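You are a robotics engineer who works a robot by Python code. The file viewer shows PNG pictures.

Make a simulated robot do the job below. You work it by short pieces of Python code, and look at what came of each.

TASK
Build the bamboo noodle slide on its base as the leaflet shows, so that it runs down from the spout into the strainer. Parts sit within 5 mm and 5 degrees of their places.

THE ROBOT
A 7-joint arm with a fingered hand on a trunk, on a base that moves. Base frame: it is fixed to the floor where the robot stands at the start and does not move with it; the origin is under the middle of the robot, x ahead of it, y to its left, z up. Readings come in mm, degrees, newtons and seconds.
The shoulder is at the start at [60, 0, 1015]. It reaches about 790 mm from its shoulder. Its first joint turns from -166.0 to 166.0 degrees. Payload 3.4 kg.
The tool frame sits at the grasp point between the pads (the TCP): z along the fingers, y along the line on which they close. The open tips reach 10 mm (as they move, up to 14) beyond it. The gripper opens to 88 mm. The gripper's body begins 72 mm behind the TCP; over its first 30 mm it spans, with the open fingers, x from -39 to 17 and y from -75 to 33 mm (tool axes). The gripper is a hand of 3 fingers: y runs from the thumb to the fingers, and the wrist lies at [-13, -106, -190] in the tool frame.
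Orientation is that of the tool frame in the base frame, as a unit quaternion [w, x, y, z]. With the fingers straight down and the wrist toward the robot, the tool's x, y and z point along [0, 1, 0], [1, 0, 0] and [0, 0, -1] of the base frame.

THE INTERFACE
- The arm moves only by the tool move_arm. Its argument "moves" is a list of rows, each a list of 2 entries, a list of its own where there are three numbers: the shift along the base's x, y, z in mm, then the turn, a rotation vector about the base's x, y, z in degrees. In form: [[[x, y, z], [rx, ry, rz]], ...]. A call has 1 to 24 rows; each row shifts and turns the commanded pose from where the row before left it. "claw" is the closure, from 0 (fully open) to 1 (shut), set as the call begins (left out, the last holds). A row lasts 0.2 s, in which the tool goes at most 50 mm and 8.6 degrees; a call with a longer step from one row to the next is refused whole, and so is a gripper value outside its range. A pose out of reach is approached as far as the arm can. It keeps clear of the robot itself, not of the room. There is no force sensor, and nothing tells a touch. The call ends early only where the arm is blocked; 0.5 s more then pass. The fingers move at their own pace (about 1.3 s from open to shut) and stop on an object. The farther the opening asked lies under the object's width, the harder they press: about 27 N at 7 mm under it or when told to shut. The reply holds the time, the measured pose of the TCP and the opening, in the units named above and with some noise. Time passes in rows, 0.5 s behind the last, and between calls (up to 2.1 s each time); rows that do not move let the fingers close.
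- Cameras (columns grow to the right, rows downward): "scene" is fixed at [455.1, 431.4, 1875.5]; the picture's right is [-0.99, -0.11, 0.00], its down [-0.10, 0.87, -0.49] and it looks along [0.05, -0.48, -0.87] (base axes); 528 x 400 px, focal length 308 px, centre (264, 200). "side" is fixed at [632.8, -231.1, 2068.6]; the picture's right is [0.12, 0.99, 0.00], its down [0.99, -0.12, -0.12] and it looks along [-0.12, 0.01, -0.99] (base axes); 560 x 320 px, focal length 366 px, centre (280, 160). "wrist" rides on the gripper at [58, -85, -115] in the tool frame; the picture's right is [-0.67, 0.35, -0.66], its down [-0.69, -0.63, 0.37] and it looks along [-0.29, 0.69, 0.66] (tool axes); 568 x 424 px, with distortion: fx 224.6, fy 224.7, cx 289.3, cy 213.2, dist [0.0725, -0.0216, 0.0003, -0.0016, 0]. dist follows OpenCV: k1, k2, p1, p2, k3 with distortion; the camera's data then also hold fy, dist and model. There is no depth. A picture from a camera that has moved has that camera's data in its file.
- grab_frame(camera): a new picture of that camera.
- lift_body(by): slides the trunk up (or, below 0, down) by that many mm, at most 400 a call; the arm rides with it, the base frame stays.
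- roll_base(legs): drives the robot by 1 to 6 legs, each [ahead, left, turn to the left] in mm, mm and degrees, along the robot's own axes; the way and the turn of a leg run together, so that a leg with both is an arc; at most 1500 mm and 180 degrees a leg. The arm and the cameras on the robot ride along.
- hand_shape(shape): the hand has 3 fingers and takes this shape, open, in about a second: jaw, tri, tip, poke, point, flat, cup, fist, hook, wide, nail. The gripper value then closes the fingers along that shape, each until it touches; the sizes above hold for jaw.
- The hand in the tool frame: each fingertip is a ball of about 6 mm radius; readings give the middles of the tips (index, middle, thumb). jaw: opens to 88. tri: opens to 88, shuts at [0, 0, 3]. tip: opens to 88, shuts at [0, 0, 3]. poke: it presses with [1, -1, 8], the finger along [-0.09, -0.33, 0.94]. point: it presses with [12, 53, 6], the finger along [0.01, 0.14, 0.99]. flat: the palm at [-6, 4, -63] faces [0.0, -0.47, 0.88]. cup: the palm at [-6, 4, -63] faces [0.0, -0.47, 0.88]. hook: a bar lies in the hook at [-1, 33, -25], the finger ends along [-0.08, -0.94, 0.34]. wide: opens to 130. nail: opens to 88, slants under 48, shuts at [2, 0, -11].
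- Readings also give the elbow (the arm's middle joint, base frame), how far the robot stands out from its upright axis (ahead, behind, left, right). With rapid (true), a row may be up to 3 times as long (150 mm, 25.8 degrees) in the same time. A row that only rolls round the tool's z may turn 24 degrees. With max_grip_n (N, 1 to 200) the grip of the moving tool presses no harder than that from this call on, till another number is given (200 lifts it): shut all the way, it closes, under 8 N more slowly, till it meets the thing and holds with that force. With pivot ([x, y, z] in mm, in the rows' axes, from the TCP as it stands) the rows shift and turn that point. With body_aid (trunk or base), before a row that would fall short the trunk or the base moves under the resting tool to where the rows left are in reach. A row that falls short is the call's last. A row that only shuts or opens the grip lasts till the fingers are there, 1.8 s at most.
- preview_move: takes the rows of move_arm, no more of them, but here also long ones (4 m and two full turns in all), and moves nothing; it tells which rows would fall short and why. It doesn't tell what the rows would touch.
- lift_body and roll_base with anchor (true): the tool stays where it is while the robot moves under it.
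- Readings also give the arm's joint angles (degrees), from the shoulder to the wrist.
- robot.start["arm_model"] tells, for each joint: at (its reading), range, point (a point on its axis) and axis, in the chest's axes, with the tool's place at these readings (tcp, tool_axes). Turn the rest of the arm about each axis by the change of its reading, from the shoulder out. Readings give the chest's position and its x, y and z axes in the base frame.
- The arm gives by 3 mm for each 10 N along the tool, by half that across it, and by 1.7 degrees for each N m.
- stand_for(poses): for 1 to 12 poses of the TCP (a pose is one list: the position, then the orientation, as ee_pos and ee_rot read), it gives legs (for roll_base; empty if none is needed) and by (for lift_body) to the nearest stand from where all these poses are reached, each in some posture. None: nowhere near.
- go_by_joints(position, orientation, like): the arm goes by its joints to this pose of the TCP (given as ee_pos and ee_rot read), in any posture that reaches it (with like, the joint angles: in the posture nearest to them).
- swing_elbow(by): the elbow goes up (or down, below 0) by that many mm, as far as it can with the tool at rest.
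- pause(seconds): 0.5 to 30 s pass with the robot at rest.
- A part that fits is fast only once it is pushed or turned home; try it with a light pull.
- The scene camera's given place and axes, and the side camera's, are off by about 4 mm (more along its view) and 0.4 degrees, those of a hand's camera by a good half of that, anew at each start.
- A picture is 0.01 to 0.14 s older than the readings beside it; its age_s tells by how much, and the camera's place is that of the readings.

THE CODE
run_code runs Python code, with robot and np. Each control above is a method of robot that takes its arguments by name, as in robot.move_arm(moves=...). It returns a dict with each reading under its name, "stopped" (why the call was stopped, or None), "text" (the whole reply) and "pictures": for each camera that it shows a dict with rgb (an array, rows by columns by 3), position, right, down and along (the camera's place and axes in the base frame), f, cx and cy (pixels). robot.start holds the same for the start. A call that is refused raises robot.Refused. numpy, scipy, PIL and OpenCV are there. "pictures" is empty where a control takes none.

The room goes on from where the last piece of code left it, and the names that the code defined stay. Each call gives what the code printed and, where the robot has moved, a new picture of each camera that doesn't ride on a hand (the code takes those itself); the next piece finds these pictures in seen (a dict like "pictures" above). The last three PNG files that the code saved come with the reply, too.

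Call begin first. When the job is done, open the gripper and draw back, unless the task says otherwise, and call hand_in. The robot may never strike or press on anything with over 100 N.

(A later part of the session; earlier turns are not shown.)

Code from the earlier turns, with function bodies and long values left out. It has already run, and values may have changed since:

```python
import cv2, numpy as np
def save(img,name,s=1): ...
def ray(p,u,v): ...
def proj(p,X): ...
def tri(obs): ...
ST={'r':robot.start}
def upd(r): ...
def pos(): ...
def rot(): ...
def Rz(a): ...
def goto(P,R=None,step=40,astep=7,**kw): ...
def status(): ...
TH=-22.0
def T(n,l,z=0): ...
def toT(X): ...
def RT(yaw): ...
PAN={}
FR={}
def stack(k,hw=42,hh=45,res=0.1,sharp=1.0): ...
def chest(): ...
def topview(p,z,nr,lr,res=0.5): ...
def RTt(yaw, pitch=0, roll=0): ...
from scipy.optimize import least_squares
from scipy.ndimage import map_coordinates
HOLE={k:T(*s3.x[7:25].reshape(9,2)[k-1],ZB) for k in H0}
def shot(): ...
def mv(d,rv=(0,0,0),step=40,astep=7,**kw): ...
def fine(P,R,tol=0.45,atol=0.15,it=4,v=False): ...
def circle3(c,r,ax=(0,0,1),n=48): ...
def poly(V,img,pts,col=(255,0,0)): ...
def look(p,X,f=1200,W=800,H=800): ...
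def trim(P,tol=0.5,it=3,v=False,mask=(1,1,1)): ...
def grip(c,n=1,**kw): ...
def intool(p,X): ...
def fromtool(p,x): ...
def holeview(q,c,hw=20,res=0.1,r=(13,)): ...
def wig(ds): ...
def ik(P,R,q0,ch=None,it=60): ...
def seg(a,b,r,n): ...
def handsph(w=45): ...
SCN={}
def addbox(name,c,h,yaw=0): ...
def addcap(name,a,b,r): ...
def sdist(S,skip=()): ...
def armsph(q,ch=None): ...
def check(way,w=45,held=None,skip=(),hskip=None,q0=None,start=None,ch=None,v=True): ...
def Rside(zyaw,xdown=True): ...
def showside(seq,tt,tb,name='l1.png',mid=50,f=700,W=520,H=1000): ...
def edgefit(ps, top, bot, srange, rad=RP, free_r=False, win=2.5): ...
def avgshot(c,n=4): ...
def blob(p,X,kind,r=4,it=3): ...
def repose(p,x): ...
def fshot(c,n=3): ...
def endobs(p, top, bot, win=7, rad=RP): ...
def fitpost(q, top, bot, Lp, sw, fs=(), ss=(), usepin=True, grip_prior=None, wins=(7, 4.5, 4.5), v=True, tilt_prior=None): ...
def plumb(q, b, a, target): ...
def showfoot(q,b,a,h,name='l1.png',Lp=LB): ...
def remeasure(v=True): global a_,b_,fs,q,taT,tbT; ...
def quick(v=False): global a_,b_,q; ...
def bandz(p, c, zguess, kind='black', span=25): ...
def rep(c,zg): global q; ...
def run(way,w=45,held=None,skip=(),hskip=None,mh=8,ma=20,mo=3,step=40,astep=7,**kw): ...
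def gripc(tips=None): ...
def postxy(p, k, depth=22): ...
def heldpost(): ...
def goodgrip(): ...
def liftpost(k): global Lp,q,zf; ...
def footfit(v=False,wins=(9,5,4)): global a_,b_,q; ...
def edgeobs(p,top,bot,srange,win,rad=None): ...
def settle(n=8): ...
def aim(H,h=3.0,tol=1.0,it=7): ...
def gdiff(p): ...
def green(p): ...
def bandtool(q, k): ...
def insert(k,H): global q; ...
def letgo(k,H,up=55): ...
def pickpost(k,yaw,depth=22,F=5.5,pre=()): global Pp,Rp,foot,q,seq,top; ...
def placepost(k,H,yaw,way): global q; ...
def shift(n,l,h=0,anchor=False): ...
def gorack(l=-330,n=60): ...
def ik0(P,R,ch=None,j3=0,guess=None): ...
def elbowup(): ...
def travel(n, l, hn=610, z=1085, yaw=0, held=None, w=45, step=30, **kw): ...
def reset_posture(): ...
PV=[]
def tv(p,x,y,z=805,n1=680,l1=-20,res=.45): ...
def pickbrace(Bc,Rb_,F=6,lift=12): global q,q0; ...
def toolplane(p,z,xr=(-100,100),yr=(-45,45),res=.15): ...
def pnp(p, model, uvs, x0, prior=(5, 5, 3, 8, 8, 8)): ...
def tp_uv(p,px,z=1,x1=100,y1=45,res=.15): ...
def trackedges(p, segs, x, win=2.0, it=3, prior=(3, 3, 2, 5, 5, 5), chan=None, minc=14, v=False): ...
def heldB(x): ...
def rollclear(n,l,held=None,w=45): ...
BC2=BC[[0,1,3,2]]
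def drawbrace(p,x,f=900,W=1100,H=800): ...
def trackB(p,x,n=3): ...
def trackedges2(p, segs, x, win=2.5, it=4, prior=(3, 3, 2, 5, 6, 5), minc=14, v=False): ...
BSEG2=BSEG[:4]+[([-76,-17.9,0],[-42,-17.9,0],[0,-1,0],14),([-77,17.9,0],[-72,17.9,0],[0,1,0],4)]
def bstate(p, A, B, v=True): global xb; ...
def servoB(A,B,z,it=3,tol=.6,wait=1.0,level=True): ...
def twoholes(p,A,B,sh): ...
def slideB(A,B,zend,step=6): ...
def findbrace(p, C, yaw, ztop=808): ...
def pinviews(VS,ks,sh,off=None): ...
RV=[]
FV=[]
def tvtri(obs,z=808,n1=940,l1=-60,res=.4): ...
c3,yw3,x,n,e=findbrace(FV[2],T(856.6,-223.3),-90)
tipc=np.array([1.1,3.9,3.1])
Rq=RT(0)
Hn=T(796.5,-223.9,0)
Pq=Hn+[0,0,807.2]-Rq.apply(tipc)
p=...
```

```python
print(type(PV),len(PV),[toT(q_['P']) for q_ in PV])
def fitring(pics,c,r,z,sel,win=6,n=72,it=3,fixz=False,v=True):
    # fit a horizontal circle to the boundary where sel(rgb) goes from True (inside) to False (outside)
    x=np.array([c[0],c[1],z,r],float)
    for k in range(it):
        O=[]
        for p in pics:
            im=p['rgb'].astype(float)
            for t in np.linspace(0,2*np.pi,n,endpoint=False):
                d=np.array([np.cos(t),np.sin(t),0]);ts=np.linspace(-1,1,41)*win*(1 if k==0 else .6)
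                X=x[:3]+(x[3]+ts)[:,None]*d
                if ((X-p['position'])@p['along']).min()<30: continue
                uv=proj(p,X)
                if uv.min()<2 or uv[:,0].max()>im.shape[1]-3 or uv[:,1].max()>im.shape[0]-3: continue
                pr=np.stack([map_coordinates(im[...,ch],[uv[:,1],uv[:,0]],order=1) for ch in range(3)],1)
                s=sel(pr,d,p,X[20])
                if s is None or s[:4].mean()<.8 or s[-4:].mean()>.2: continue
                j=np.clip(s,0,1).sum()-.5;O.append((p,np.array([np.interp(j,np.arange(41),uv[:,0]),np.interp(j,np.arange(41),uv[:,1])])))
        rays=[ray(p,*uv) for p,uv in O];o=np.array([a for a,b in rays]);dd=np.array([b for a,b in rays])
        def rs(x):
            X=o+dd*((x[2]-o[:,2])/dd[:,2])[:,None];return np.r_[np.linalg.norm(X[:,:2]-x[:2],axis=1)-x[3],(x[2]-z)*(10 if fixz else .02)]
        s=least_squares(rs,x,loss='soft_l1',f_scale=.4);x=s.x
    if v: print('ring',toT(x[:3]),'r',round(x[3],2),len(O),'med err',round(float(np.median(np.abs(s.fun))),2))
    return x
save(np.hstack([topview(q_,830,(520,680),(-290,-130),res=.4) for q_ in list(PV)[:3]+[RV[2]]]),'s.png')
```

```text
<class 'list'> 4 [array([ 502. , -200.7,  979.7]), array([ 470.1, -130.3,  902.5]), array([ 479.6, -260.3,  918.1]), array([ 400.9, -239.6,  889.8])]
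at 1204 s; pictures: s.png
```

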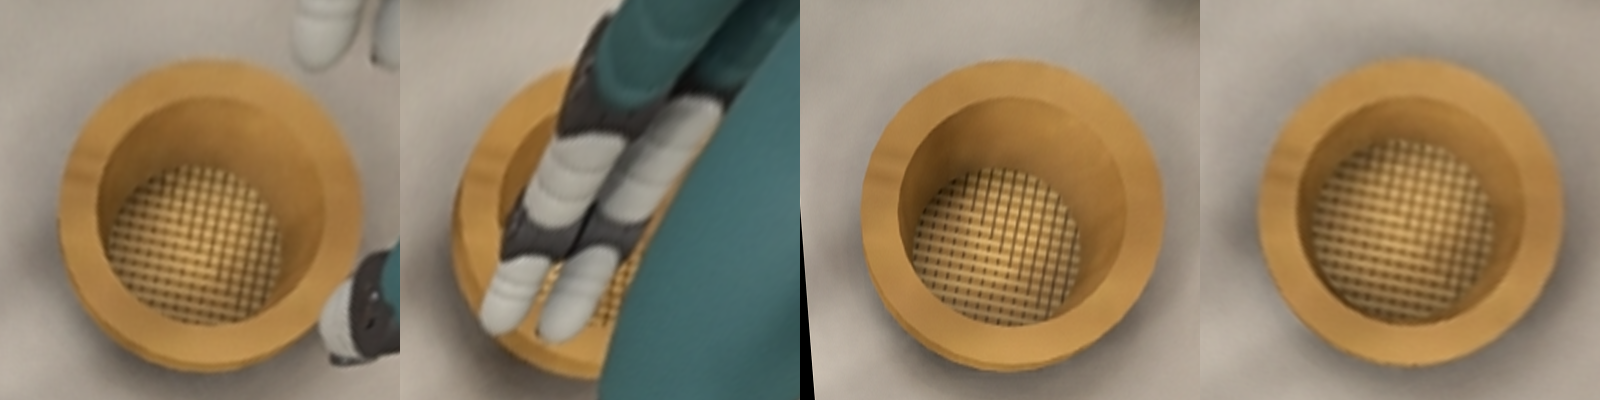

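```python
del SCN['strainer2']
SC=T(595.6,-214.4,0)
for i,a in enumerate(np.arange(0,90,15)): addbox('strainer%d'%i if i else 'strainer',SC+[0,0,815],[58.5,17,15],a) ; addbox('strainerb%d'%i,SC+[0,0,815],[17,58.5,15],a)
STR=tuple(k for k in SCN if k.startswith('strainer'))
tipc=np.array([1.6,0.2,2.8]);Pq=Hn+[0,0,807.1]-Rq.apply(tipc)
p=trim(Pq+[0,0,12],it=2);mv(Pq-p['P'],step=3);p=shot();print(toT(fromtool(p,p['tips'][0])))
r=mv(T(-30,0),step=6);p=shot();print(toT(fromtool(p,p['tips'][0])),p['tips'][0])
dz=Pq[2]-p['P'][2]
r=mv(T(-30,0,dz),step=6);p=shot();print(toT(fromtool(p,p['tips'][0])),p['tips'][0])
save(p['rgb'],'w.png',2);status()
```

```text
[ 796.3 -223.4  807.5]
[ 766.8 -223.6  807.5] [1.9 0.  2.7]
[ 736. -223.  806.] [1.9 0.  2.7]
t 1210.1 pos [597.6, -483.4, 809.2] rot [0.0, 0.83, 0.558, -0.002] w 0.1 j [-8.8, 61.3, -6.2, 75.0, 7.2, 7.3, 0.6] elbow [272.4, -369.5, 1200.9] base [-21.2, -286.4, -22.5] trunk [-577.0, 13.0]
at 1210 s; pictures: scene, side, w.png
```

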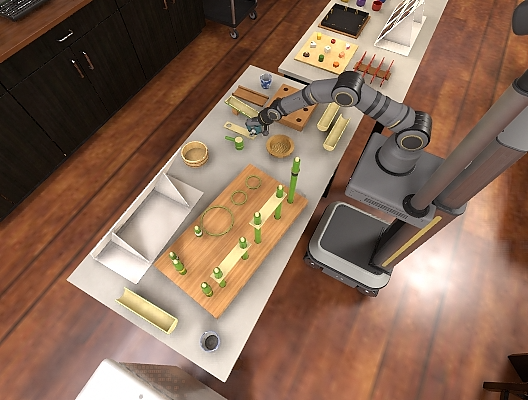

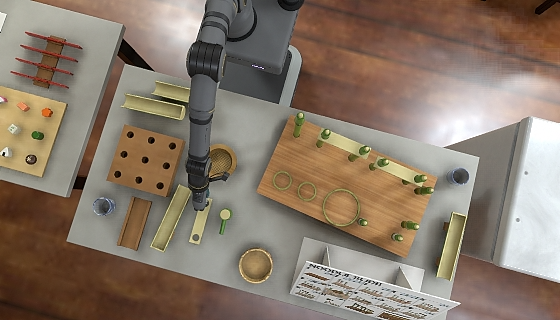

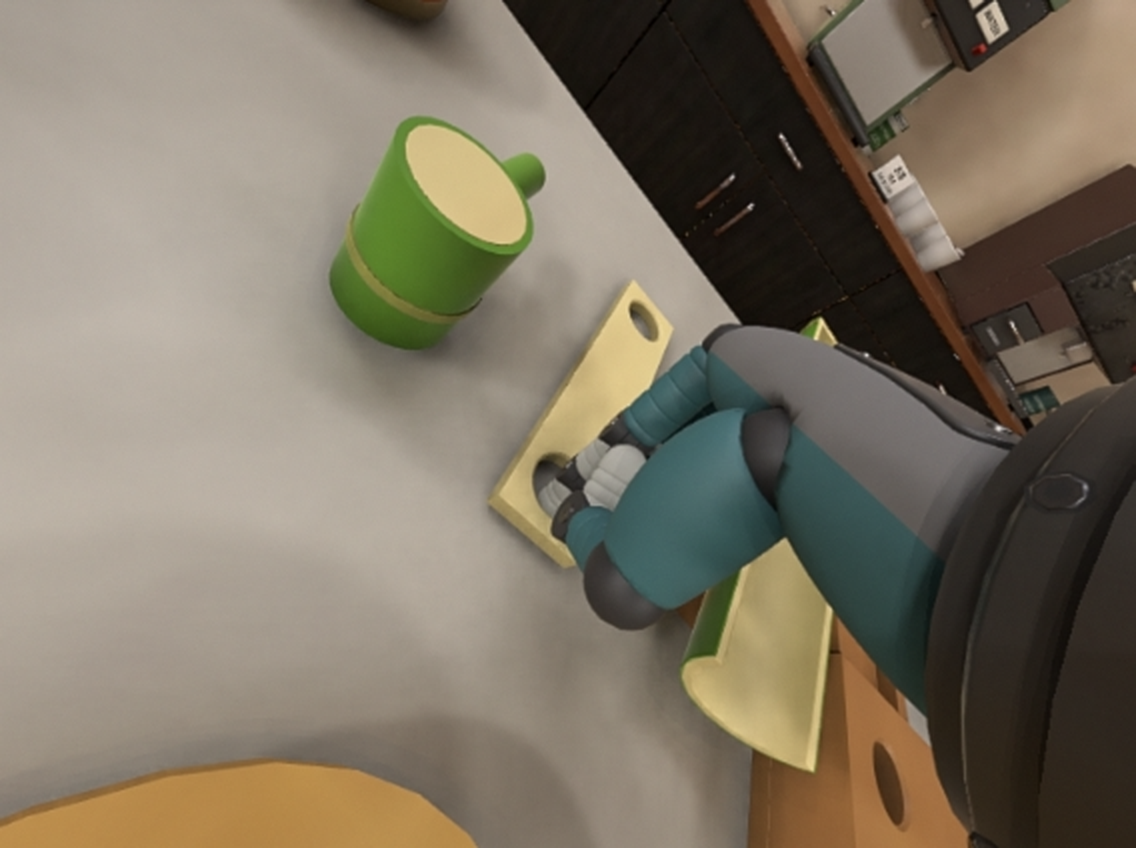

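```python
tipc=np.array([1.9,0,2.7])
for n_,pt in ((718,-5),(700,-9),(685,-12)):
    Rn=RTt(0,pt);Pn=T(n_,-223.5,807.2)-Rn.apply(tipc)
    r=goto(Pn,Rn,step=5,astep=1.5);p=shot();print(toT(fromtool(p,p['tips'][0])),p['j'])
    if r['stopped']:break
mv(T(4,0,0),step=4);mv([0,0,30],step=8);run([(T(720,-224,930),RT(0))],w=4,mh=2)
upd(robot.hand_shape(shape='jaw'));grip(.43);upd(robot.pause(seconds=1))
p=shot();c3,yw3,x,n,e=findbrace(p,T(751,-223.3),-90);print(toT(c3),yw3,n,e)
save(drawbrace(p,x),'b.png');status()
```

```text
[ 721.2 -224.   807.5] [-7.9, 59.7, -5.2, 76.0, 6.8, 12.3, -0.1]
[ 701.5 -224.5  807.7] [-8.1, 57.9, -5.4, 78.0, 6.7, 16.5, 0.0]
[ 687.2 -223.3  808. ] [-8.7, 56.9, -5.8, 79.1, 6.5, 19.6, 0.5]
[ 720. -224.  930.] ik 0.3 hand (32.8, 'strainer1', 14) arm (179.3, 'strainerb5', 12) held  [-11.  41.  -8.  86.   6.  17.   1.]
[ 752.6 -223.2  809.4] -89.71654920017562 84 0.08
t 1220.3 pos [581.4, -476.1, 926.9] rot [-0.002, 0.829, 0.56, -0.001] w 50.9 j [-10.2, 41.8, -7.4, 85.1, 5.6, 16.8, 1.1] elbow [225.5, -354.6, 1277.5] base [-21.2, -286.4, -22.5] trunk [-577.0, 13.0]
at 1220 s; pictures: scene, side, b.png
```

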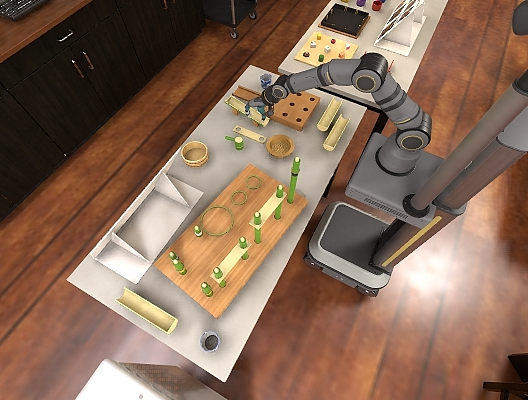

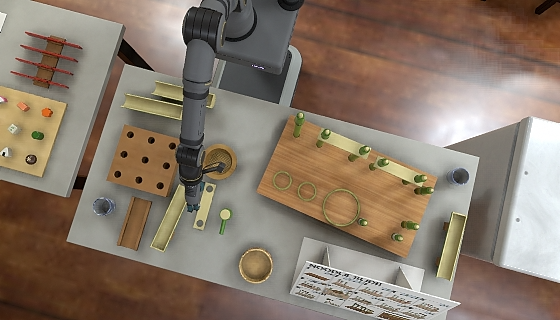

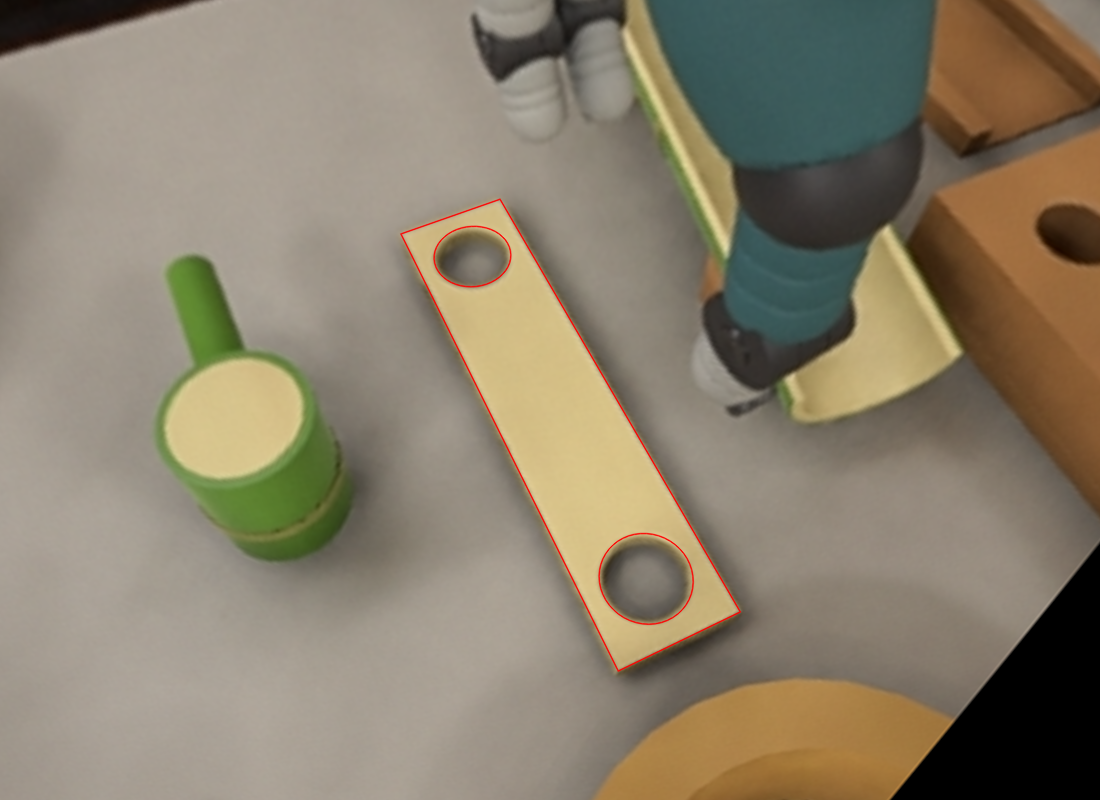

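```python
def chestat(n,l,h=0,z=None):
    c,A=chest();return (T(n,l,c[2] if z is None else z),Rz(TH+h).as_matrix())
for n_,l_ in ((130,-130),(120,-130),(130,-180),(140,-130)):
    for z_ in (810,855,900):
        q_,e_=ik0(T(753.6,-223.2,z_),RT(-89.7),chestat(n_,l_));print(n_,l_,z_,q_.round(),round(e_,1))
run([(T(660,-260,1000),RT(0))],w=50)
print(rollclear(130,-135,None,50))
```

```text
130 -130 810 [ -1.  78.   0.  41. -41.  68. 109.] 0.0
130 -130 855 [ -1.  71.   0.  46. -40.  69. 108.] 0.0
130 -130 900 [ -1.  65.   0.  48. -39.  72. 105.] 0.0
120 -130 810 [ -1.  84.   0.  31. -39.  71. 106.] 0.0
120 -130 855 [ -1.  75.   0.  38. -39.  72. 105.] 0.0
120 -130 900 [ -1.  69.   0.  41. -39.  75. 103.] 0.0
130 -180 810 [ -7.  80.   0.  38. -39.  72. 112.] 0.0
130 -180 855 [ -7.  72.   0.  44. -39.  73. 111.] 0.0
130 -180 900 [ -7.  66.   0.  46. -38.  76. 109.] 0.0
140 -130 810 [ -1.  75.   0.  48. -42.  65. 112.] 0.0
140 -130 855 [ -1.  67.   0.  53. -41.  67. 110.] 0.0
140 -130 900 [ -1.  62.   0.  54. -40.  70. 107.] 0.0
[ 660. -260. 1000.] ik 0.5 hand (95.8, 'trC', 4) arm (221.4, 'black', 9) held  [ -6.  22.  -6. 102.   6.  19.  -4.]
(136.6, 'spout', 4)
at 1222 s; pictures: scene, side
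```

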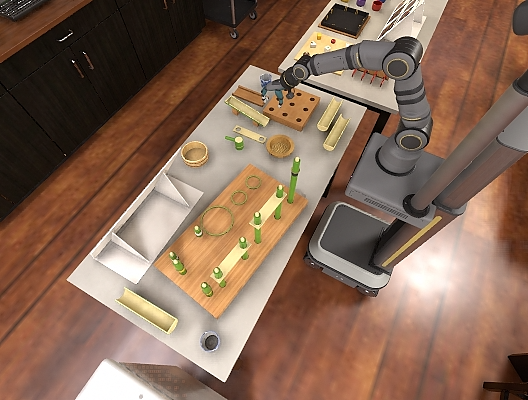

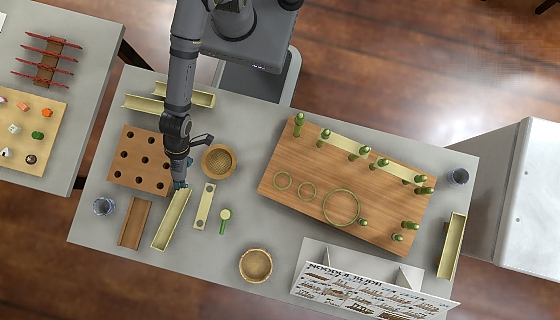

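```python
shift(130,-160)
print(ST['r']['text'].split('stands out')[1][:40])
ok=run([(T(700,-215,980),RT(-45)),(T(740,-223,920),RT(-89.7)),(T(753.6,-222,872),RT(-89.7))],w=48,claw=.46)
elbowup();upd(robot.pause(seconds=.5))
p=shot();c3,yw3,x,n,e=findbrace(p,c3,-90);print(toT(c3),yw3,n,e)
o=check([(np.r_[c3[:2],812]+T(1,1),RT(yw3))],w=48,skip=('table',))
save(p['rgb'],'w.png',2);status()
```

```text
baseT [ 128.2 -159.9   -0.5] hand [ 704.3 -146.9 1003.9] [-5.0, 22.1, -5.4, 100.4, 5.7, 20.7, -4.4]
: [633.0, 268.0, 269.0, 263.0]
chest pos
[ 700. -215.  980.] ik 0.6 hand (130.8, 'spout', 0) arm (135.3, 'black', 8) held  [-36.  35. -43.  97.  -7.  30.  54.]
[ 740. -223.  920.] ik 0.6 hand (67.8, 'spout', 14) arm (46.4, 'black', 3) held  [-26.  68. -47.  54.   6.  68.  91.]
[ 753.6 -222.   872. ] ik 0.0 hand (31.0, 'spout', 14) arm (38.2, 'black', 3) held  [-22.  77. -45.  44.   7.  69.  94.]
elbow [-13.9, 73.1, -23.3, 42.9, -15.2, 70.1, 101.2]
[ 752.8 -222.7  808.1] -89.79401621827746 74 0.08
[ 753.8 -221.7  812. ] ik 0.5 hand (4.3, 'spout', 19) arm (60.2, 'black', 3) held  [-13.  82. -23.  38. -15.  68. 104.]
t 1229.8 pos [615.8, -487.5, 869.2] rot [-0.003, 0.982, -0.19, -0.001] w 48.1 j [-13.9, 73.1, -23.3, 42.8, -15.2, 70.2, 101.2] elbow [368.9, -269.5, 1149.3] base [58.9, -196.4, -22.5] trunk [-577.0, 13.0]
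at 1230 s; pictures: scene, side, w.png
```

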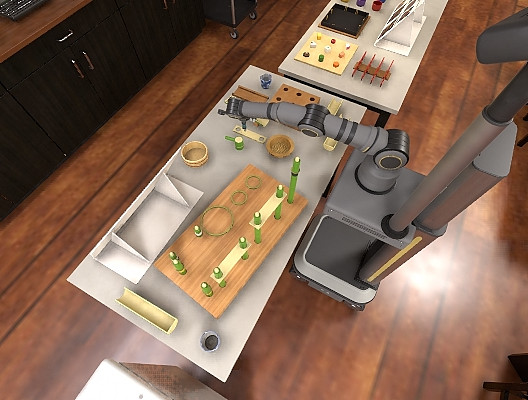

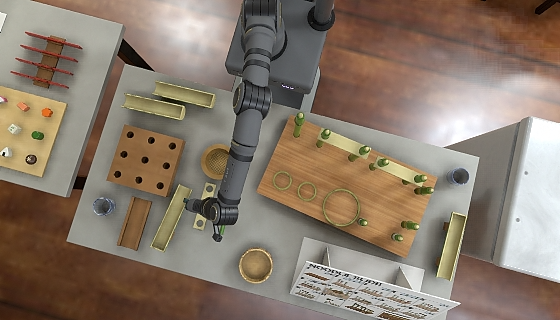

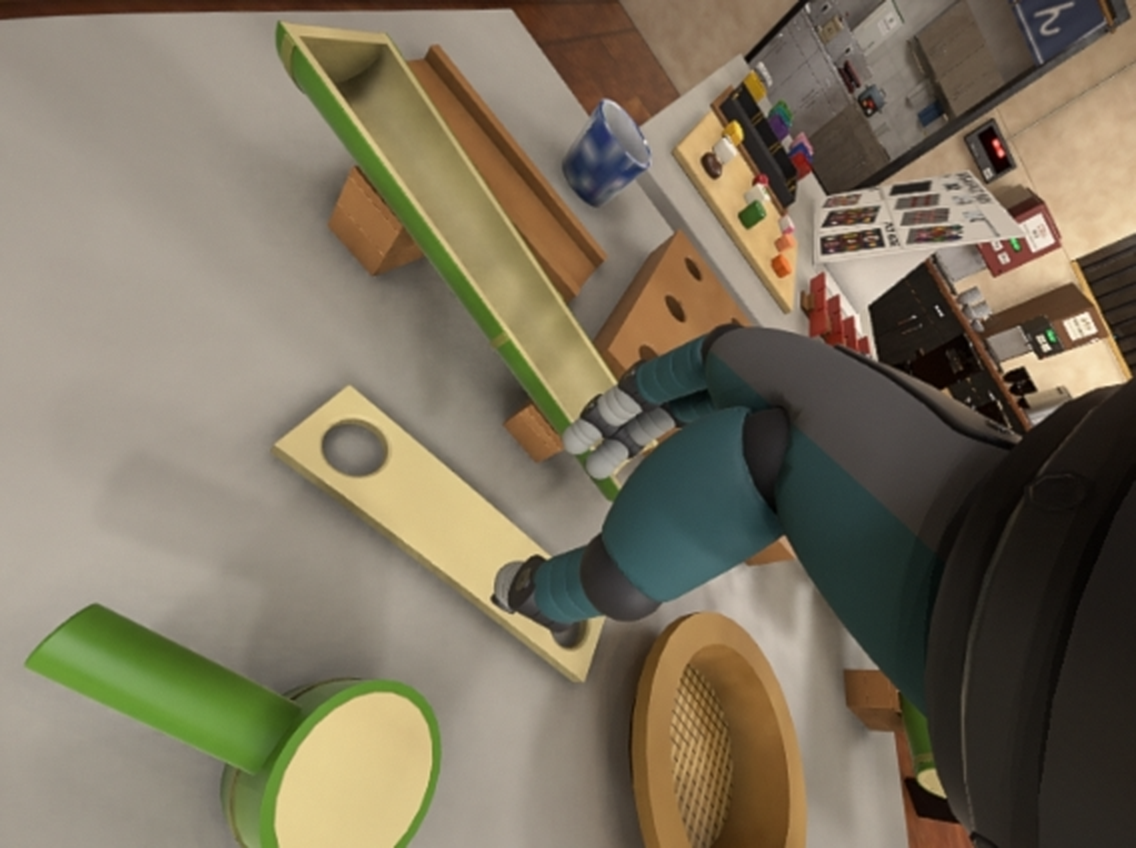

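```python
addbox('spout',T(759.3,-142.7,825.5),[17,17.5,25.5],0)
o=check([(np.r_[c3[:2],809.5]+T(1,0),RT(yw3))],w=48,skip=('table',))
o=check([(np.r_[c3[:2],809.5]+T(1,0),RT(yw3))],w=48,skip=('table','spout'))
def pickbrace(Bc,Rb_,F=6,lift=12,w=48):
    Pb=Bc+[0,0,808.6]-Rb_.apply([-1.0,0,0])
    if not run([(Pb+[0,0,45],Rb_)],w=w): return False
    o=check([(Pb+[0,0,4],Rb_)],w=w,skip=('table',))
    if o[0][1]<2: return False
    fine(Pb+[0,0,45],Rb_,it=1);mv([0,0,-20],step=10);trim(Pb+[0,0,25],it=1);mv([0,0,-17],step=8);p=trim(Pb+[0,0,7],it=2)
    mv(Pb-p['P'],step=2);upd(robot.pause(seconds=.5));q0=shot();print('down',toT(q0['P']-Pb),(q0['Rt']*Rb_.inv()).as_rotvec(degrees=True))
    mv([0,0,-1.0]);q0=shot();print('down',toT(q0['P']-Pb))
    grip(1.0,max_grip_n=F);upd(robot.pause(seconds=1));q=shot();print(q['w'],q['tips'].tolist(),toT(q['P']-Pb))
    if not 25<q['w']<40: return False
    mv([0,0,lift],step=3);upd(robot.pause(seconds=1));q=shot();print(q['w'],q['tips'].tolist());return 25<q['w']<40
ok=pickbrace(np.r_[c3[:2],0],RT(yw3));print(ok)
p=shot();xb,n,e=trackedges2(p,BSEG2,np.array([-1,-3,1.1,0,0,0]),win=4);xb,n,e=trackedges2(p,BSEG2,xb);print(xb,n,e)
save(drawbrace(p,xb),'b.png')
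```

```text
[ 753.8 -222.7  809.5] ik 0.6 hand (4.1, 'spout', 19) arm (60.4, 'black', 3) held  [-13.  82. -23.  37. -15.  67. 104.]
[ 753.8 -222.7  809.5] ik 0.6 hand (5.2, 'trC', 11) arm (60.4, 'black', 3) held  [-13.  82. -23.  37. -15.  67. 104.]
[ 753.8 -222.7  853.6] ik 0.2 hand (20.6, 'spout', 18) arm (62.4, 'black', 3) held  [-14.  75. -23.  43. -15.  68. 102.]
[ 753.8 -222.7  812.6] ik 0.4 hand (4.2, 'spout', 19) arm (60.3, 'black', 3) held  [-13.  81. -23.  38. -15.  67. 104.]
down [ 0.1 -1.5  0.5] [-0.3 -0.4 -0.1]
down [ 0.2 -1.4  0.5]
31.0 [[5.7, 18.9, 2.8], [-8.7, 20.2, 3.0], [-0.5, -24.6, 2.0]] [ 0.3 -1.5  0.5]
30.8 [[4.5, 20.3, 2.8], [-8.7, 20.2, 3.0], [-0.5, -24.6, 2.0]]
True
[-0.8 -2.9  1.   0.4 -0.3  0.5] 68 0.09
at 1240 s; pictures: scene, side, b.png
```

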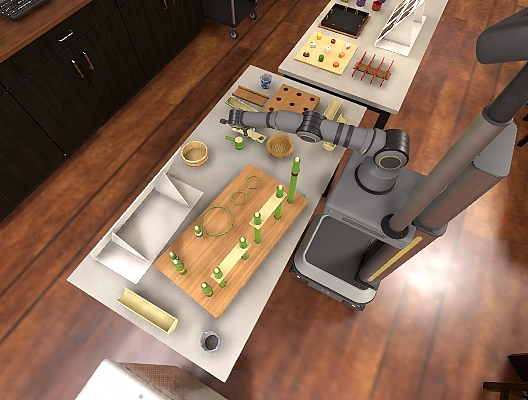

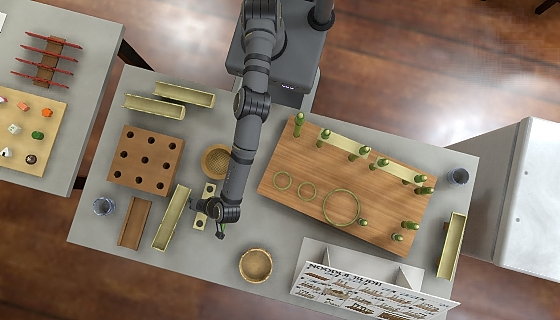

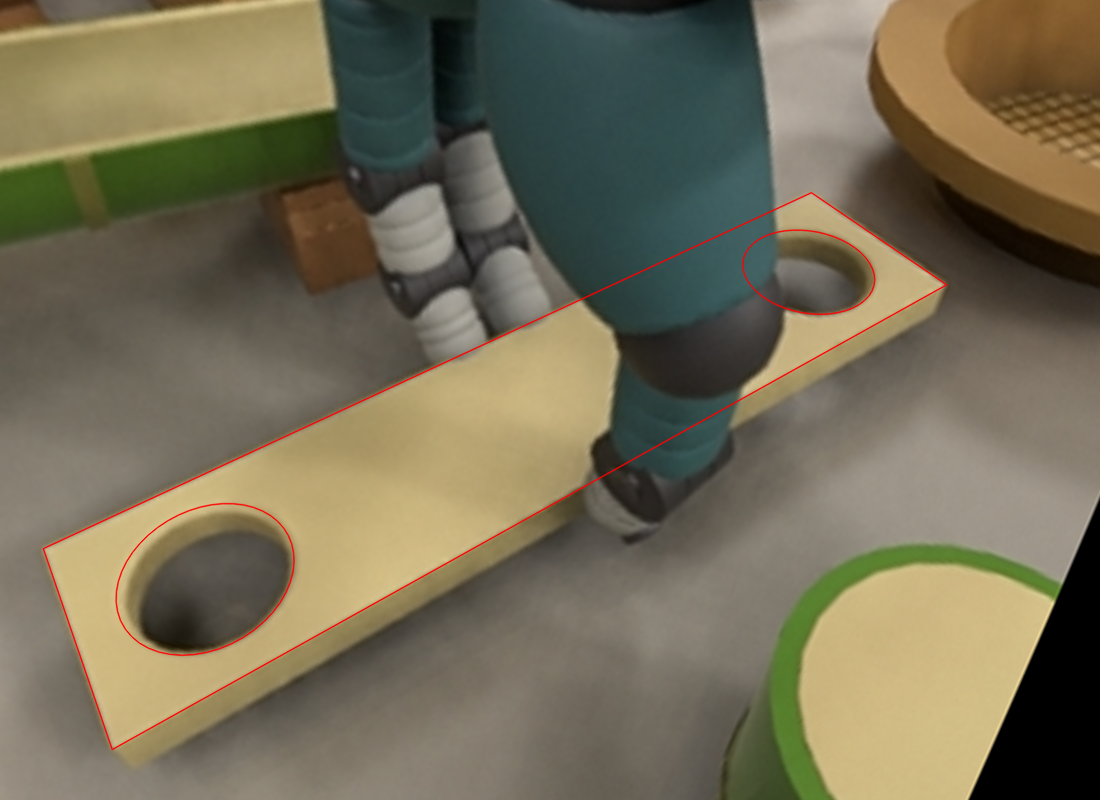

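```python
HB=heldB(xb);p0=toT(pos())
ok=run([(T(p0[0],p0[1],900),rot())],w=36,held=HB,mh=2,mo=2,step=10)
ok=ok and run([(T(725,-225,990),rot())],w=36,held=HB,step=20)
if ok:
    m=rollclear(20,-230,HB,36);print(m)
    if m[0]>15:
        shift(20,-230)
        ok=run([(T(590,-250,1080),RT(-45)),(T(570,-230,1150),RT(0))],w=36,held=HB,step=20,astep=5)
        elbowup()
        p=shot();xb,n,e=trackedges2(p,BSEG2,xb);print(xb,n,e,p['w'])
        m=rollclear(20,450,HB,36);print(m)
        if ok and m[0]>15 and 25<p['w']<40:
            shift(20,450);upd(robot.pause(seconds=1));p=shot();xb,n,e=trackedges2(p,BSEG2,xb);print(xb,n,e,p['w'])
M67=(HOLE[6]+HOLE[7])/2;Ry=RT(-98.75)
way=[(np.r_[M67[:2],1080]+T(0,-10),RT(-50)),(np.r_[M67[:2],1020]+T(0,-40),Ry)]
o=check(way+[(np.r_[M67[:2],975],Ry),(np.r_[M67[:2],897],Ry)],w=58)
```

```text
[ 753.8 -224.3  900. ] ik 0.4 hand (16.3, 'spout', 18) arm (60.2, 'black', 3) held (17.5, 'strainerb5', 0) [-15.  68. -24.  47. -16.  70. 100.]
[ 725. -225.  990.] ik 0.5 hand (67.5, 'spout', 14) arm (76.7, 'black', 3) held (71.9, 'spout', 18) [-19.  51. -27.  61. -17.  72.  97.]
(115.7, 'black', 39)
baseT [  18.1 -227.8    0. ] hand [ 616.  -293.7  989.4] [-17.4, 50.6, -23.1, 60.5, -20.3, 73.1, 98.1]
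[ 590. -250. 1080.] ik 0.5 hand (154.6, 'rack', 4) arm (168.0, 'black', 9) held (143.6, 'trC', 38) [-20.  21. -17.  88. -29.  50.  65.]
[ 570. -230. 1150.] ik 0.6 hand (190.5, 'black', 30) arm (210.0, 'black', 12) held (196.3, 'black', 36) [-4.  8. -6. 91.  3. 44. -4.]
[-0.4 -2.6  1.4  0.  -0.9  0.9] 53 0.08 30.8
(95.3, 'black', 18)
baseT [ 24.8 456.4  -0.8] hand [ 577.9  449.7 1149.8] [-3.8, 8.6, -6.0, 90.6, 2.5, 43.9, -3.1]
[-0.4 -2.6  1.4  0.1 -0.8  0.9] 58 0.07 30.8
[ 577.8  439.8 1080. ] ik 0.6 hand (93.9, 'redB', 14) arm (226.8, 'redB', 12) held  [-21.  18. -15.  92. -33.  54.  73.]
[ 577.8  409.8 1020. ] ik 0.4 hand (57.9, 'redB', 4) arm (187.6, 'redB', 12) held  [-21.  41. -21.  70. -23.  80. 108.]
[577.8 449.8 975. ] ik 0.3 hand (39.7, 'redB', 11) arm (172.8, 'redB', 12) held  [-24.  46. -19.  70. -22.  78. 114.]
[577.8 449.8 897. ] ik 0.3 hand (23.6, 'yelB', 22) arm (118.8, 'yelB', 12) held  [-24.  54. -18.  72. -21.  70. 119.]
at 1255 s; pictures: scene, side
```

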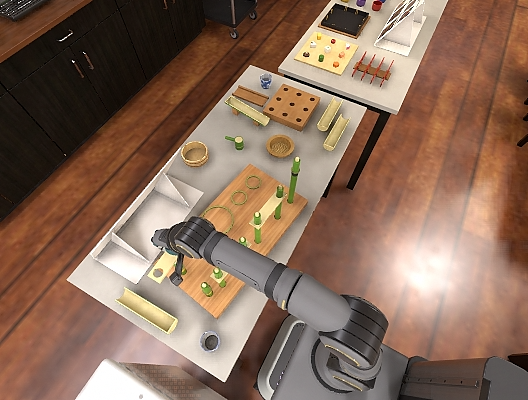

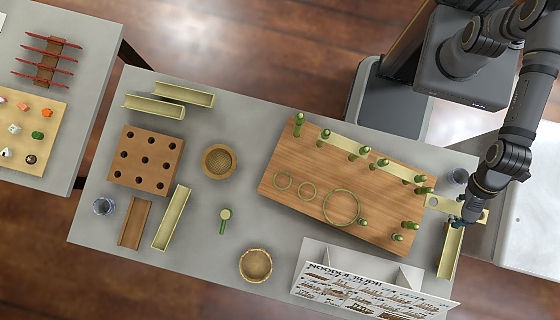

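```python
HB=heldB(xb);VS=[]
ok=run([(np.r_[M67[:2],1085]+T(0,-5),RT(-50)),(np.r_[M67[:2],1040]+T(20,-10),Ry)],w=36,held=HB,mo=10,step=20,astep=5)
if ok:
    upd(robot.pause(seconds=.7));VS.append(shot())
    if run([(np.r_[M67[:2],992]+T(28,-18),Ry)],w=36,held=HB,mo=10,step=20):
        upd(robot.pause(seconds=.7));VS.append(shot())
        run([(np.r_[M67[:2],985]+T(0,0),Ry)],w=36,held=HB,mo=10,step=15)
save(pinviews(VS,(6,7),939),'pins.png');p=shot();bstate(p,HOLE[6],HOLE[7]);status();save(p['rgb'],'w.png',2)
```

```text
[ 577.8  444.8 1085. ] ik 0.6 hand (99.7, 'redB', 14) arm (233.3, 'redB', 12) held (66.5, 'redB', 0) [-21.  18. -14.  91. -33.  55.  73.]
[ 597.8  439.8 1040. ] ik 0.5 hand (77.2, 'redB', 4) arm (214.9, 'leaflet', 12) held (37.3, 'redB', 2) [-21.  47. -19.  56. -22.  89. 107.]
[605.8 431.8 992. ] ik 0.3 hand (34.6, 'yelA', 14) arm (180.1, 'redB', 11) held (22.8, 'redB', 2) [-20.  51. -20.  58. -21.  83. 109.]
[577.8 449.8 985. ] ik 0.0 hand (43.2, 'yelA', 14) arm (179.9, 'redB', 11) held (15.3, 'yelA', 34) [-25.  45. -20.  70. -21.  79. 113.]
xb [-0.6 -2.7  1.2  0.2 -0.5  0.6] 63 0.1 A [ -0.3   2.2 984. ] B [ -0.1   1.1 983. ] w 30.8 tcpz 984.7
t 1264.3 pos [703.7, 199.3, 984.5] rot [0.0, 0.964, -0.264, 0.0] w 30.8 j [-24.5, 45.3, -20.1, 69.7, -21.4, 79.1, 113.1] elbow [458.4, 382.3, 1265.3] base [193.9, 413.7, -22.8] trunk [-576.0, 14.0]
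at 1264 s; pictures: scene, side, pins.png, w.png
```

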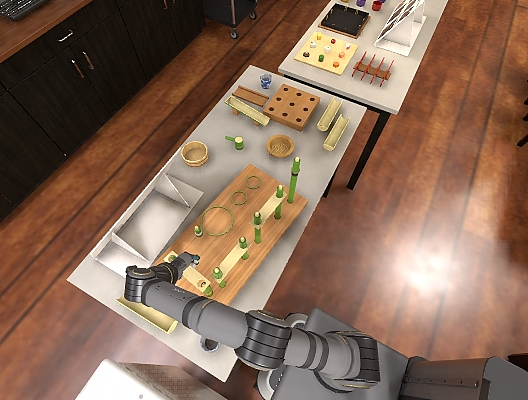

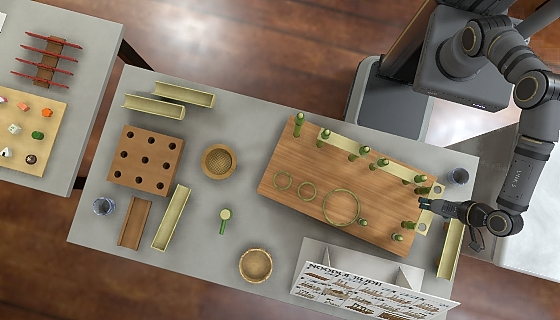

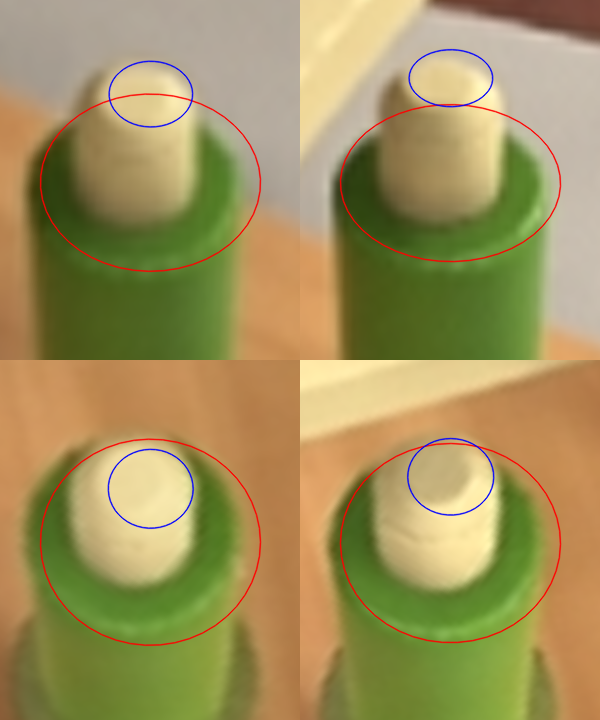

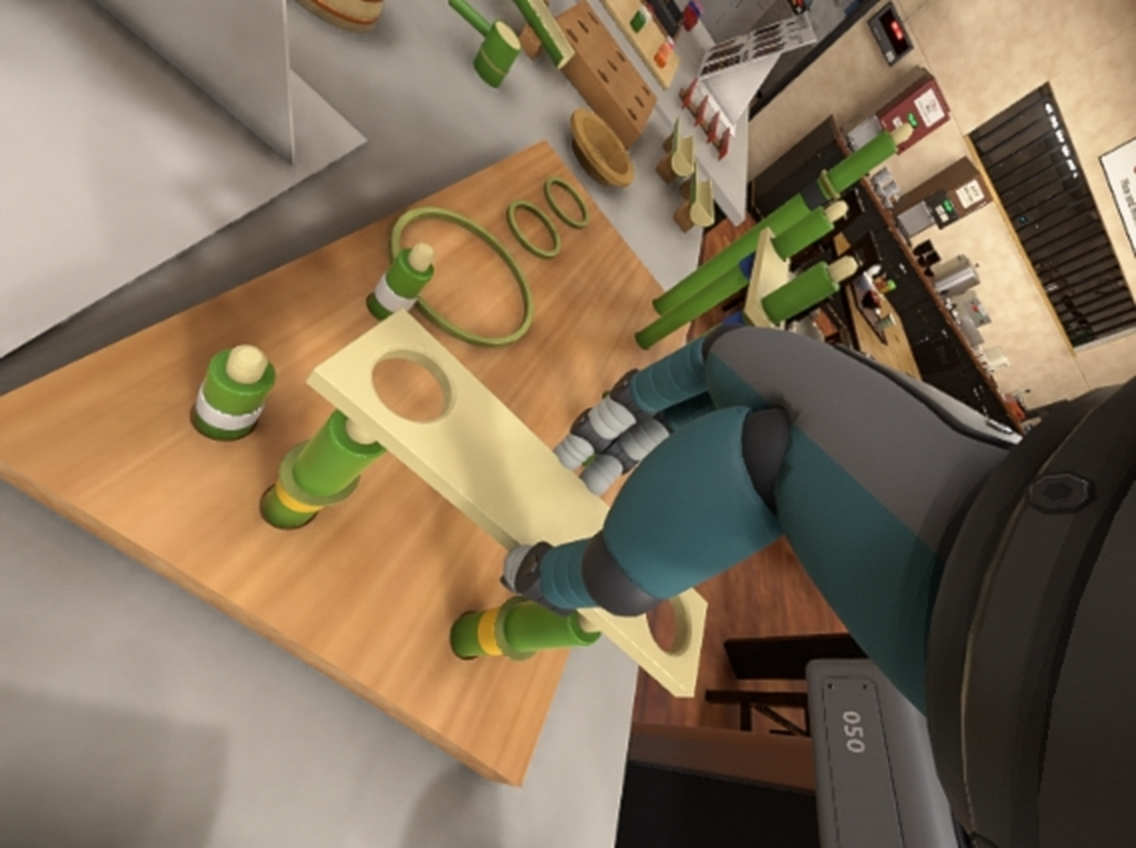

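```python
A_,B_=HOLE[6]+T(.9,-.9),HOLE[7]+T(.9,-.9)
p=servoB(A_,B_,970)
r=mv([0,0,-18],step=4);p=servoB(A_,B_,951.5,it=2,wait=.6)
save(twoholes(p,A_,B_,939),'h.png')
```

```text
xb [-0.7 -2.9  0.9  0.6 -0.2  0.3] 62 0.08 A [ -1.4   3.1 984.3] B [ -1.2   2.7 983.8] w 30.8 tcpz 985.0
xb [-0.9 -3.1  0.5  1.2  0.2 -0.1] 66 0.12 A [ -0.6   0.5 970.8] B [ -0.2   1.1 971.1] w 30.8 tcpz 971.4
xb [-0.9 -3.1  0.5  1.2  0.2 -0. ] 62 0.11 A [  0.3   0.6 970. ] B [  0.7   1.  970.3] w 30.8 tcpz 970.6
xb [-0.9 -3.1  0.4  1.3  0.2 -0.1] 62 0.11 A [ -0.5  -0.7 970.4] B [ -0.2  -0.9 971.2] w 30.8 tcpz 971.2
xb [-0.9 -3.   0.5  1.2  0.2 -0.1] 62 0.11 A [  0.1  -0.8 951.8] B [  0.4  -1.1 952.5] w 30.8 tcpz 952.7
xb [-0.9 -3.   0.6  1.1  0.1  0. ] 61 0.12 A [  0.2   0.2 951.5] B [  0.4  -0.3 952. ] w 30.8 tcpz 952.3
at 1273 s; pictures: scene, side, h.png
```

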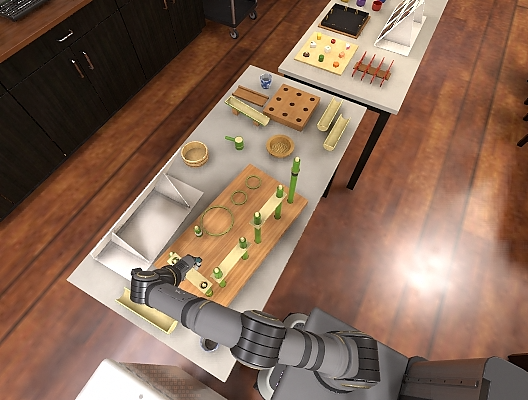

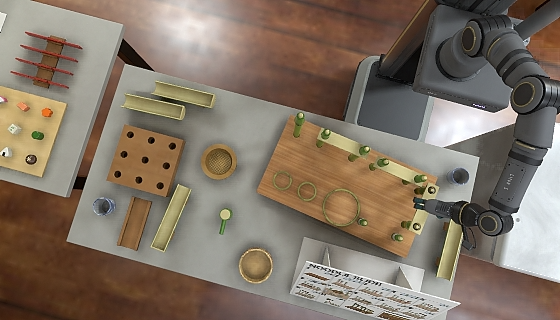

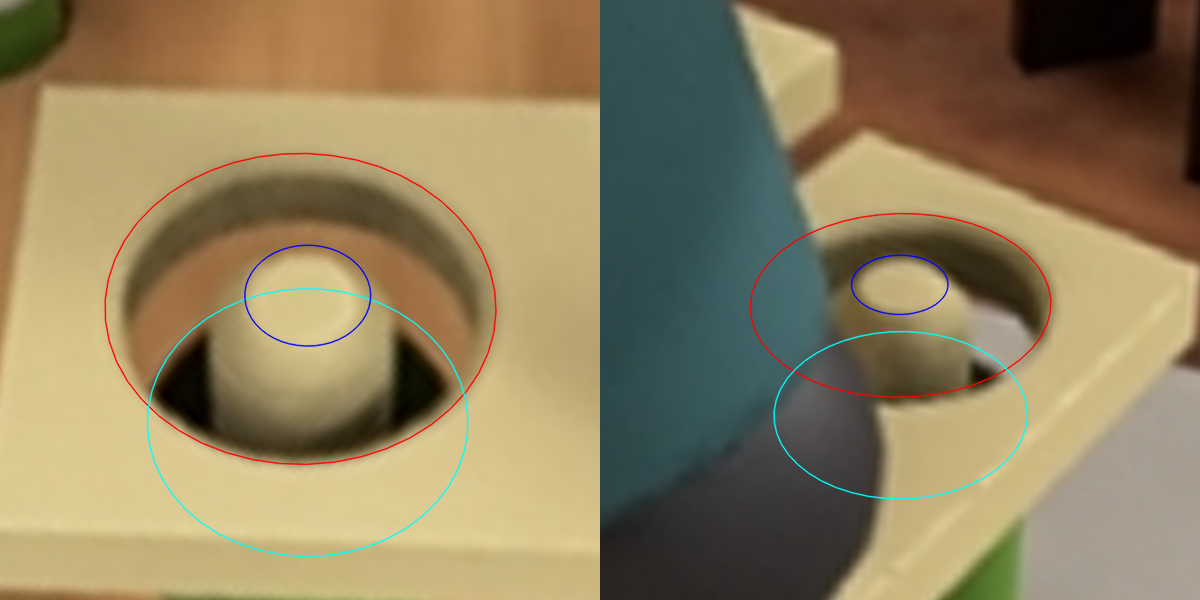

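```python
p=slideB(A_,B_,898.5,step=5)
for i in range(4):
    if xb[2]<-0.1 or p['P'][2]>901: break
    r=mv([0,0,-1.3],step=2);p=shot();h=bstate(p,A_,B_)
save(p['rgb'],'w.png',2);status()
```

```text
xb [-0.9 -3.   0.5  1.1  0.2 -0. ] 61 0.12 A [  0.2   0.1 951.5] B [  0.4  -0.2 952.1] w 30.8 tcpz 952.3
xb [-0.9 -2.9  0.6  1.2  0.1 -0. ] 61 0.12 A [ -0.5   0.2 945.7] B [ -0.2  -0.1 946.2] w 30.8 tcpz 946.6
xb [-0.9 -3.   0.6  1.1  0.1  0. ] 64 0.13 A [ -0.    0.5 940.7] B [  0.2   0.1 941.2] w 30.8 tcpz 941.6
xb [-0.6 -2.4  1.3  0.5 -0.3  0.2] 61 0.13 A [ -0.4  -0.3 935.4] B [ -0.2  -1.2 935.3] w 30.8 tcpz 936.6
xb [-0.7 -2.6  1.   0.4 -0.6  0.2] 55 0.17 A [  0.5   0.8 931.9] B [  0.6  -0.  930.9] w 30.8 tcpz 932.4
xb [-0.7 -2.6  1.   1.1 -0.4  0.2] 54 0.17 A [  0.5   0.8 926.2] B [  0.7  -0.  925.6] w 30.8 tcpz 926.9
xb [-0.6 -2.5  1.   1.5 -0.3  0.6] 47 0.13 A [ -0.5   0.2 921.4] B [ -0.4  -1.5 921.1] w 30.8 tcpz 922.2
xb [-0.5 -2.4  1.3  0.4 -0.9  0.4] 49 0.15 A [ -0.4   0.9 916.5] B [ -0.3  -0.4 914.9] w 30.8 tcpz 917.0
xb [-0.6 -2.3  1.3  1.8 -0.3  0.6] 49 0.12 A [  0.2   0.3 911.7] B [  0.3  -1.4 911.5] w 30.8 tcpz 912.9
xb [-0.5 -2.5  1.2  0.5 -0.7  0.4] 47 0.13 A [ -0.8   1.7 905.7] B [ -0.7   0.4 904.6] w 30.8 tcpz 906.3
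xb [-0.5 -2.4  1.4  0.3 -1.   0.4] 48 0.15 A [  0.5   0.3 902. ] B [  0.6  -1.  900.2] w 30.8 tcpz 902.5
xb [-0.4 -2.4  1.4  0.5 -1.   0.4] 50 0.16 A [  0.1   0.9 898.7] B [  0.3  -0.4 897. ] w 30.8 tcpz 899.3
xb [-0.6 -2.5  0.9  0.2 -0.6  0.4] 49 0.13 A [  0.1   0.6 897.2] B [  0.2  -0.5 896.4] w 30.8 tcpz 897.7
xb [-0.7 -2.7  0.4  1.5  0.1  0.2] 49 0.14 A [ -0.4   0.3 896.7] B [ -0.2  -0.4 897.1] w 30.8 tcpz 897.3
xb [-0.6 -2.5  0.4  0.8 -0.2  0.2] 48 0.13 A [  0.1   0.5 896.8] B [  0.3  -0.4 896.9] w 30.9 tcpz 897.3
xb [-0.5 -2.5 -0.3  1.9 -0.   0.4] 49 0.1 A [ -0.    0.6 897. ] B [  0.1  -0.5 897.5] w 30.9 tcpz 896.9
t 1284.6 pos [703.1, 197.7, 896.5] rot [0.003, 0.964, -0.267, 0.002] w 30.9 j [-24.2, 54.6, -19.7, 71.3, -20.4, 69.9, 118.6] elbow [482.8, 384.5, 1227.0] base [193.9, 413.7, -22.8] trunk [-576.0, 14.0]
at 1285 s; pictures: scene, side, w.png
```

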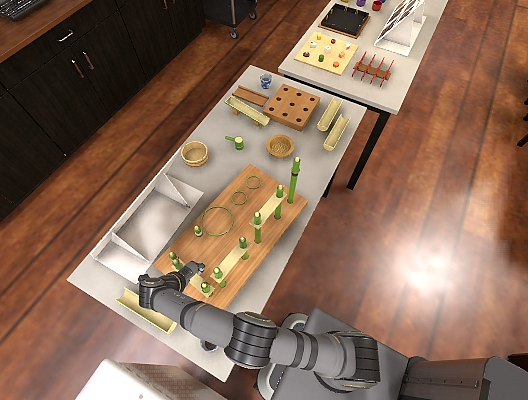

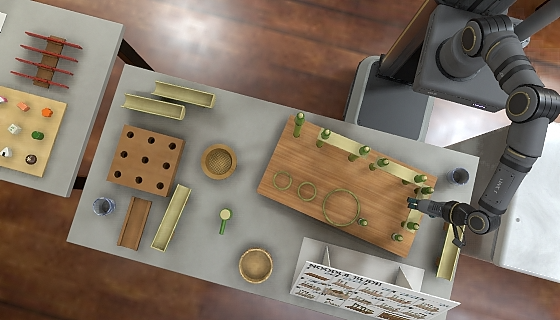

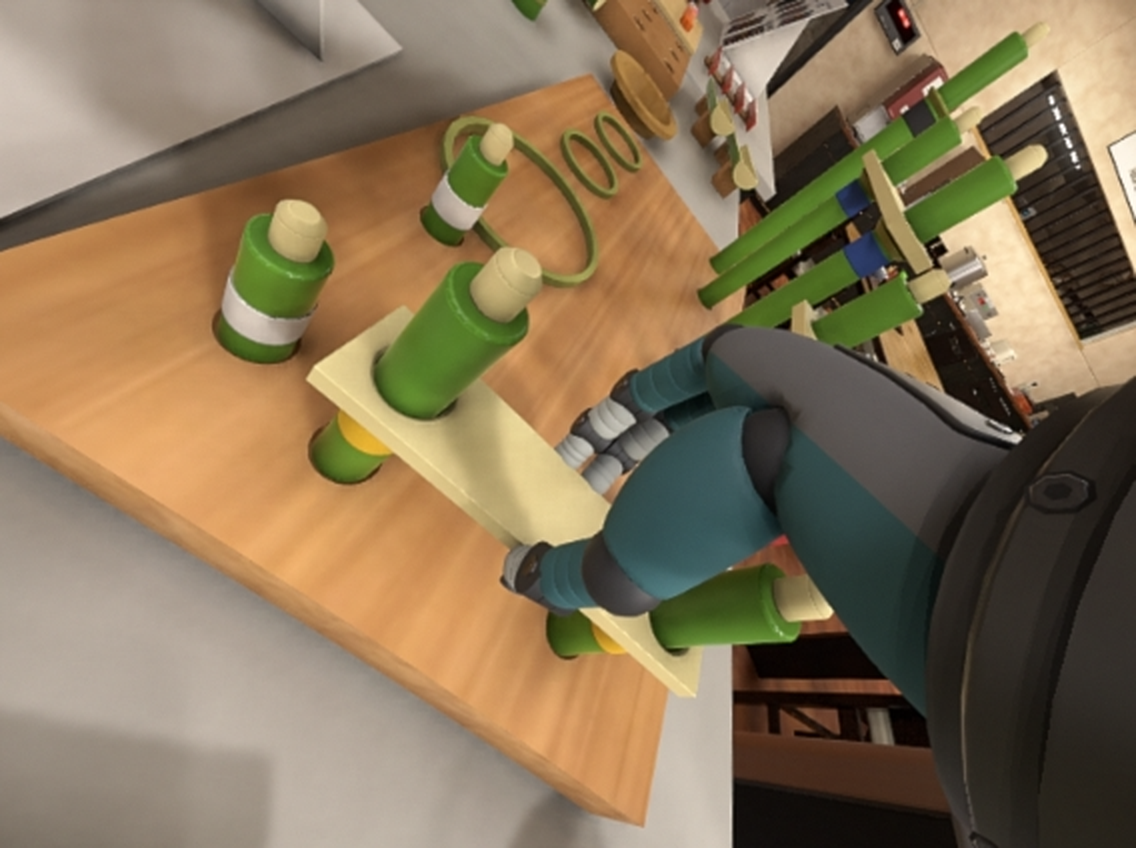

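```python
mv([0,0,1.0]);grip(0.36);upd(robot.pause(seconds=.5))
ok=run([(pos()+[0,0,110],rot())],w=58,step=20)
addbox('brace67',np.r_[M67[:2],892.8],[78.6,18,4],-8.75)
p=shot();V=look(p,np.r_[M67[:2],896],f=900,W=1000,H=700);img=np.ascontiguousarray(V['rgb'])
poly(V,img,np.r_[M67[:2],896.8]+Ry.apply(np.vstack([BC2,BC2[:1]])));save(img,'b.png')
print(PAN.keys() if hasattr(PAN,'keys') else len(PAN),FR.keys() if hasattr(FR,'keys') else len(FR))
save(np.hstack([stack(6),stack(7)]),'p67.png')
```

```text
[ 578.   446.1 1004.7] ik 0.3 hand (33.2, 'redB', 22) arm (127.5, 'yelB', 12) held  [-25.  44. -21.  69. -22.  81. 112.]
dict_keys([1, 6, 2, 7, 3, 8, 4, 9, 5, 10, 11, 12, 'fin', 'top']) dict_keys([2, 3, 4, 5, 10, 9, 8, 7, 6, 11, 12, 'fin', 'top'])
at 1289 s; pictures: scene, side, b.png, p67.png
```

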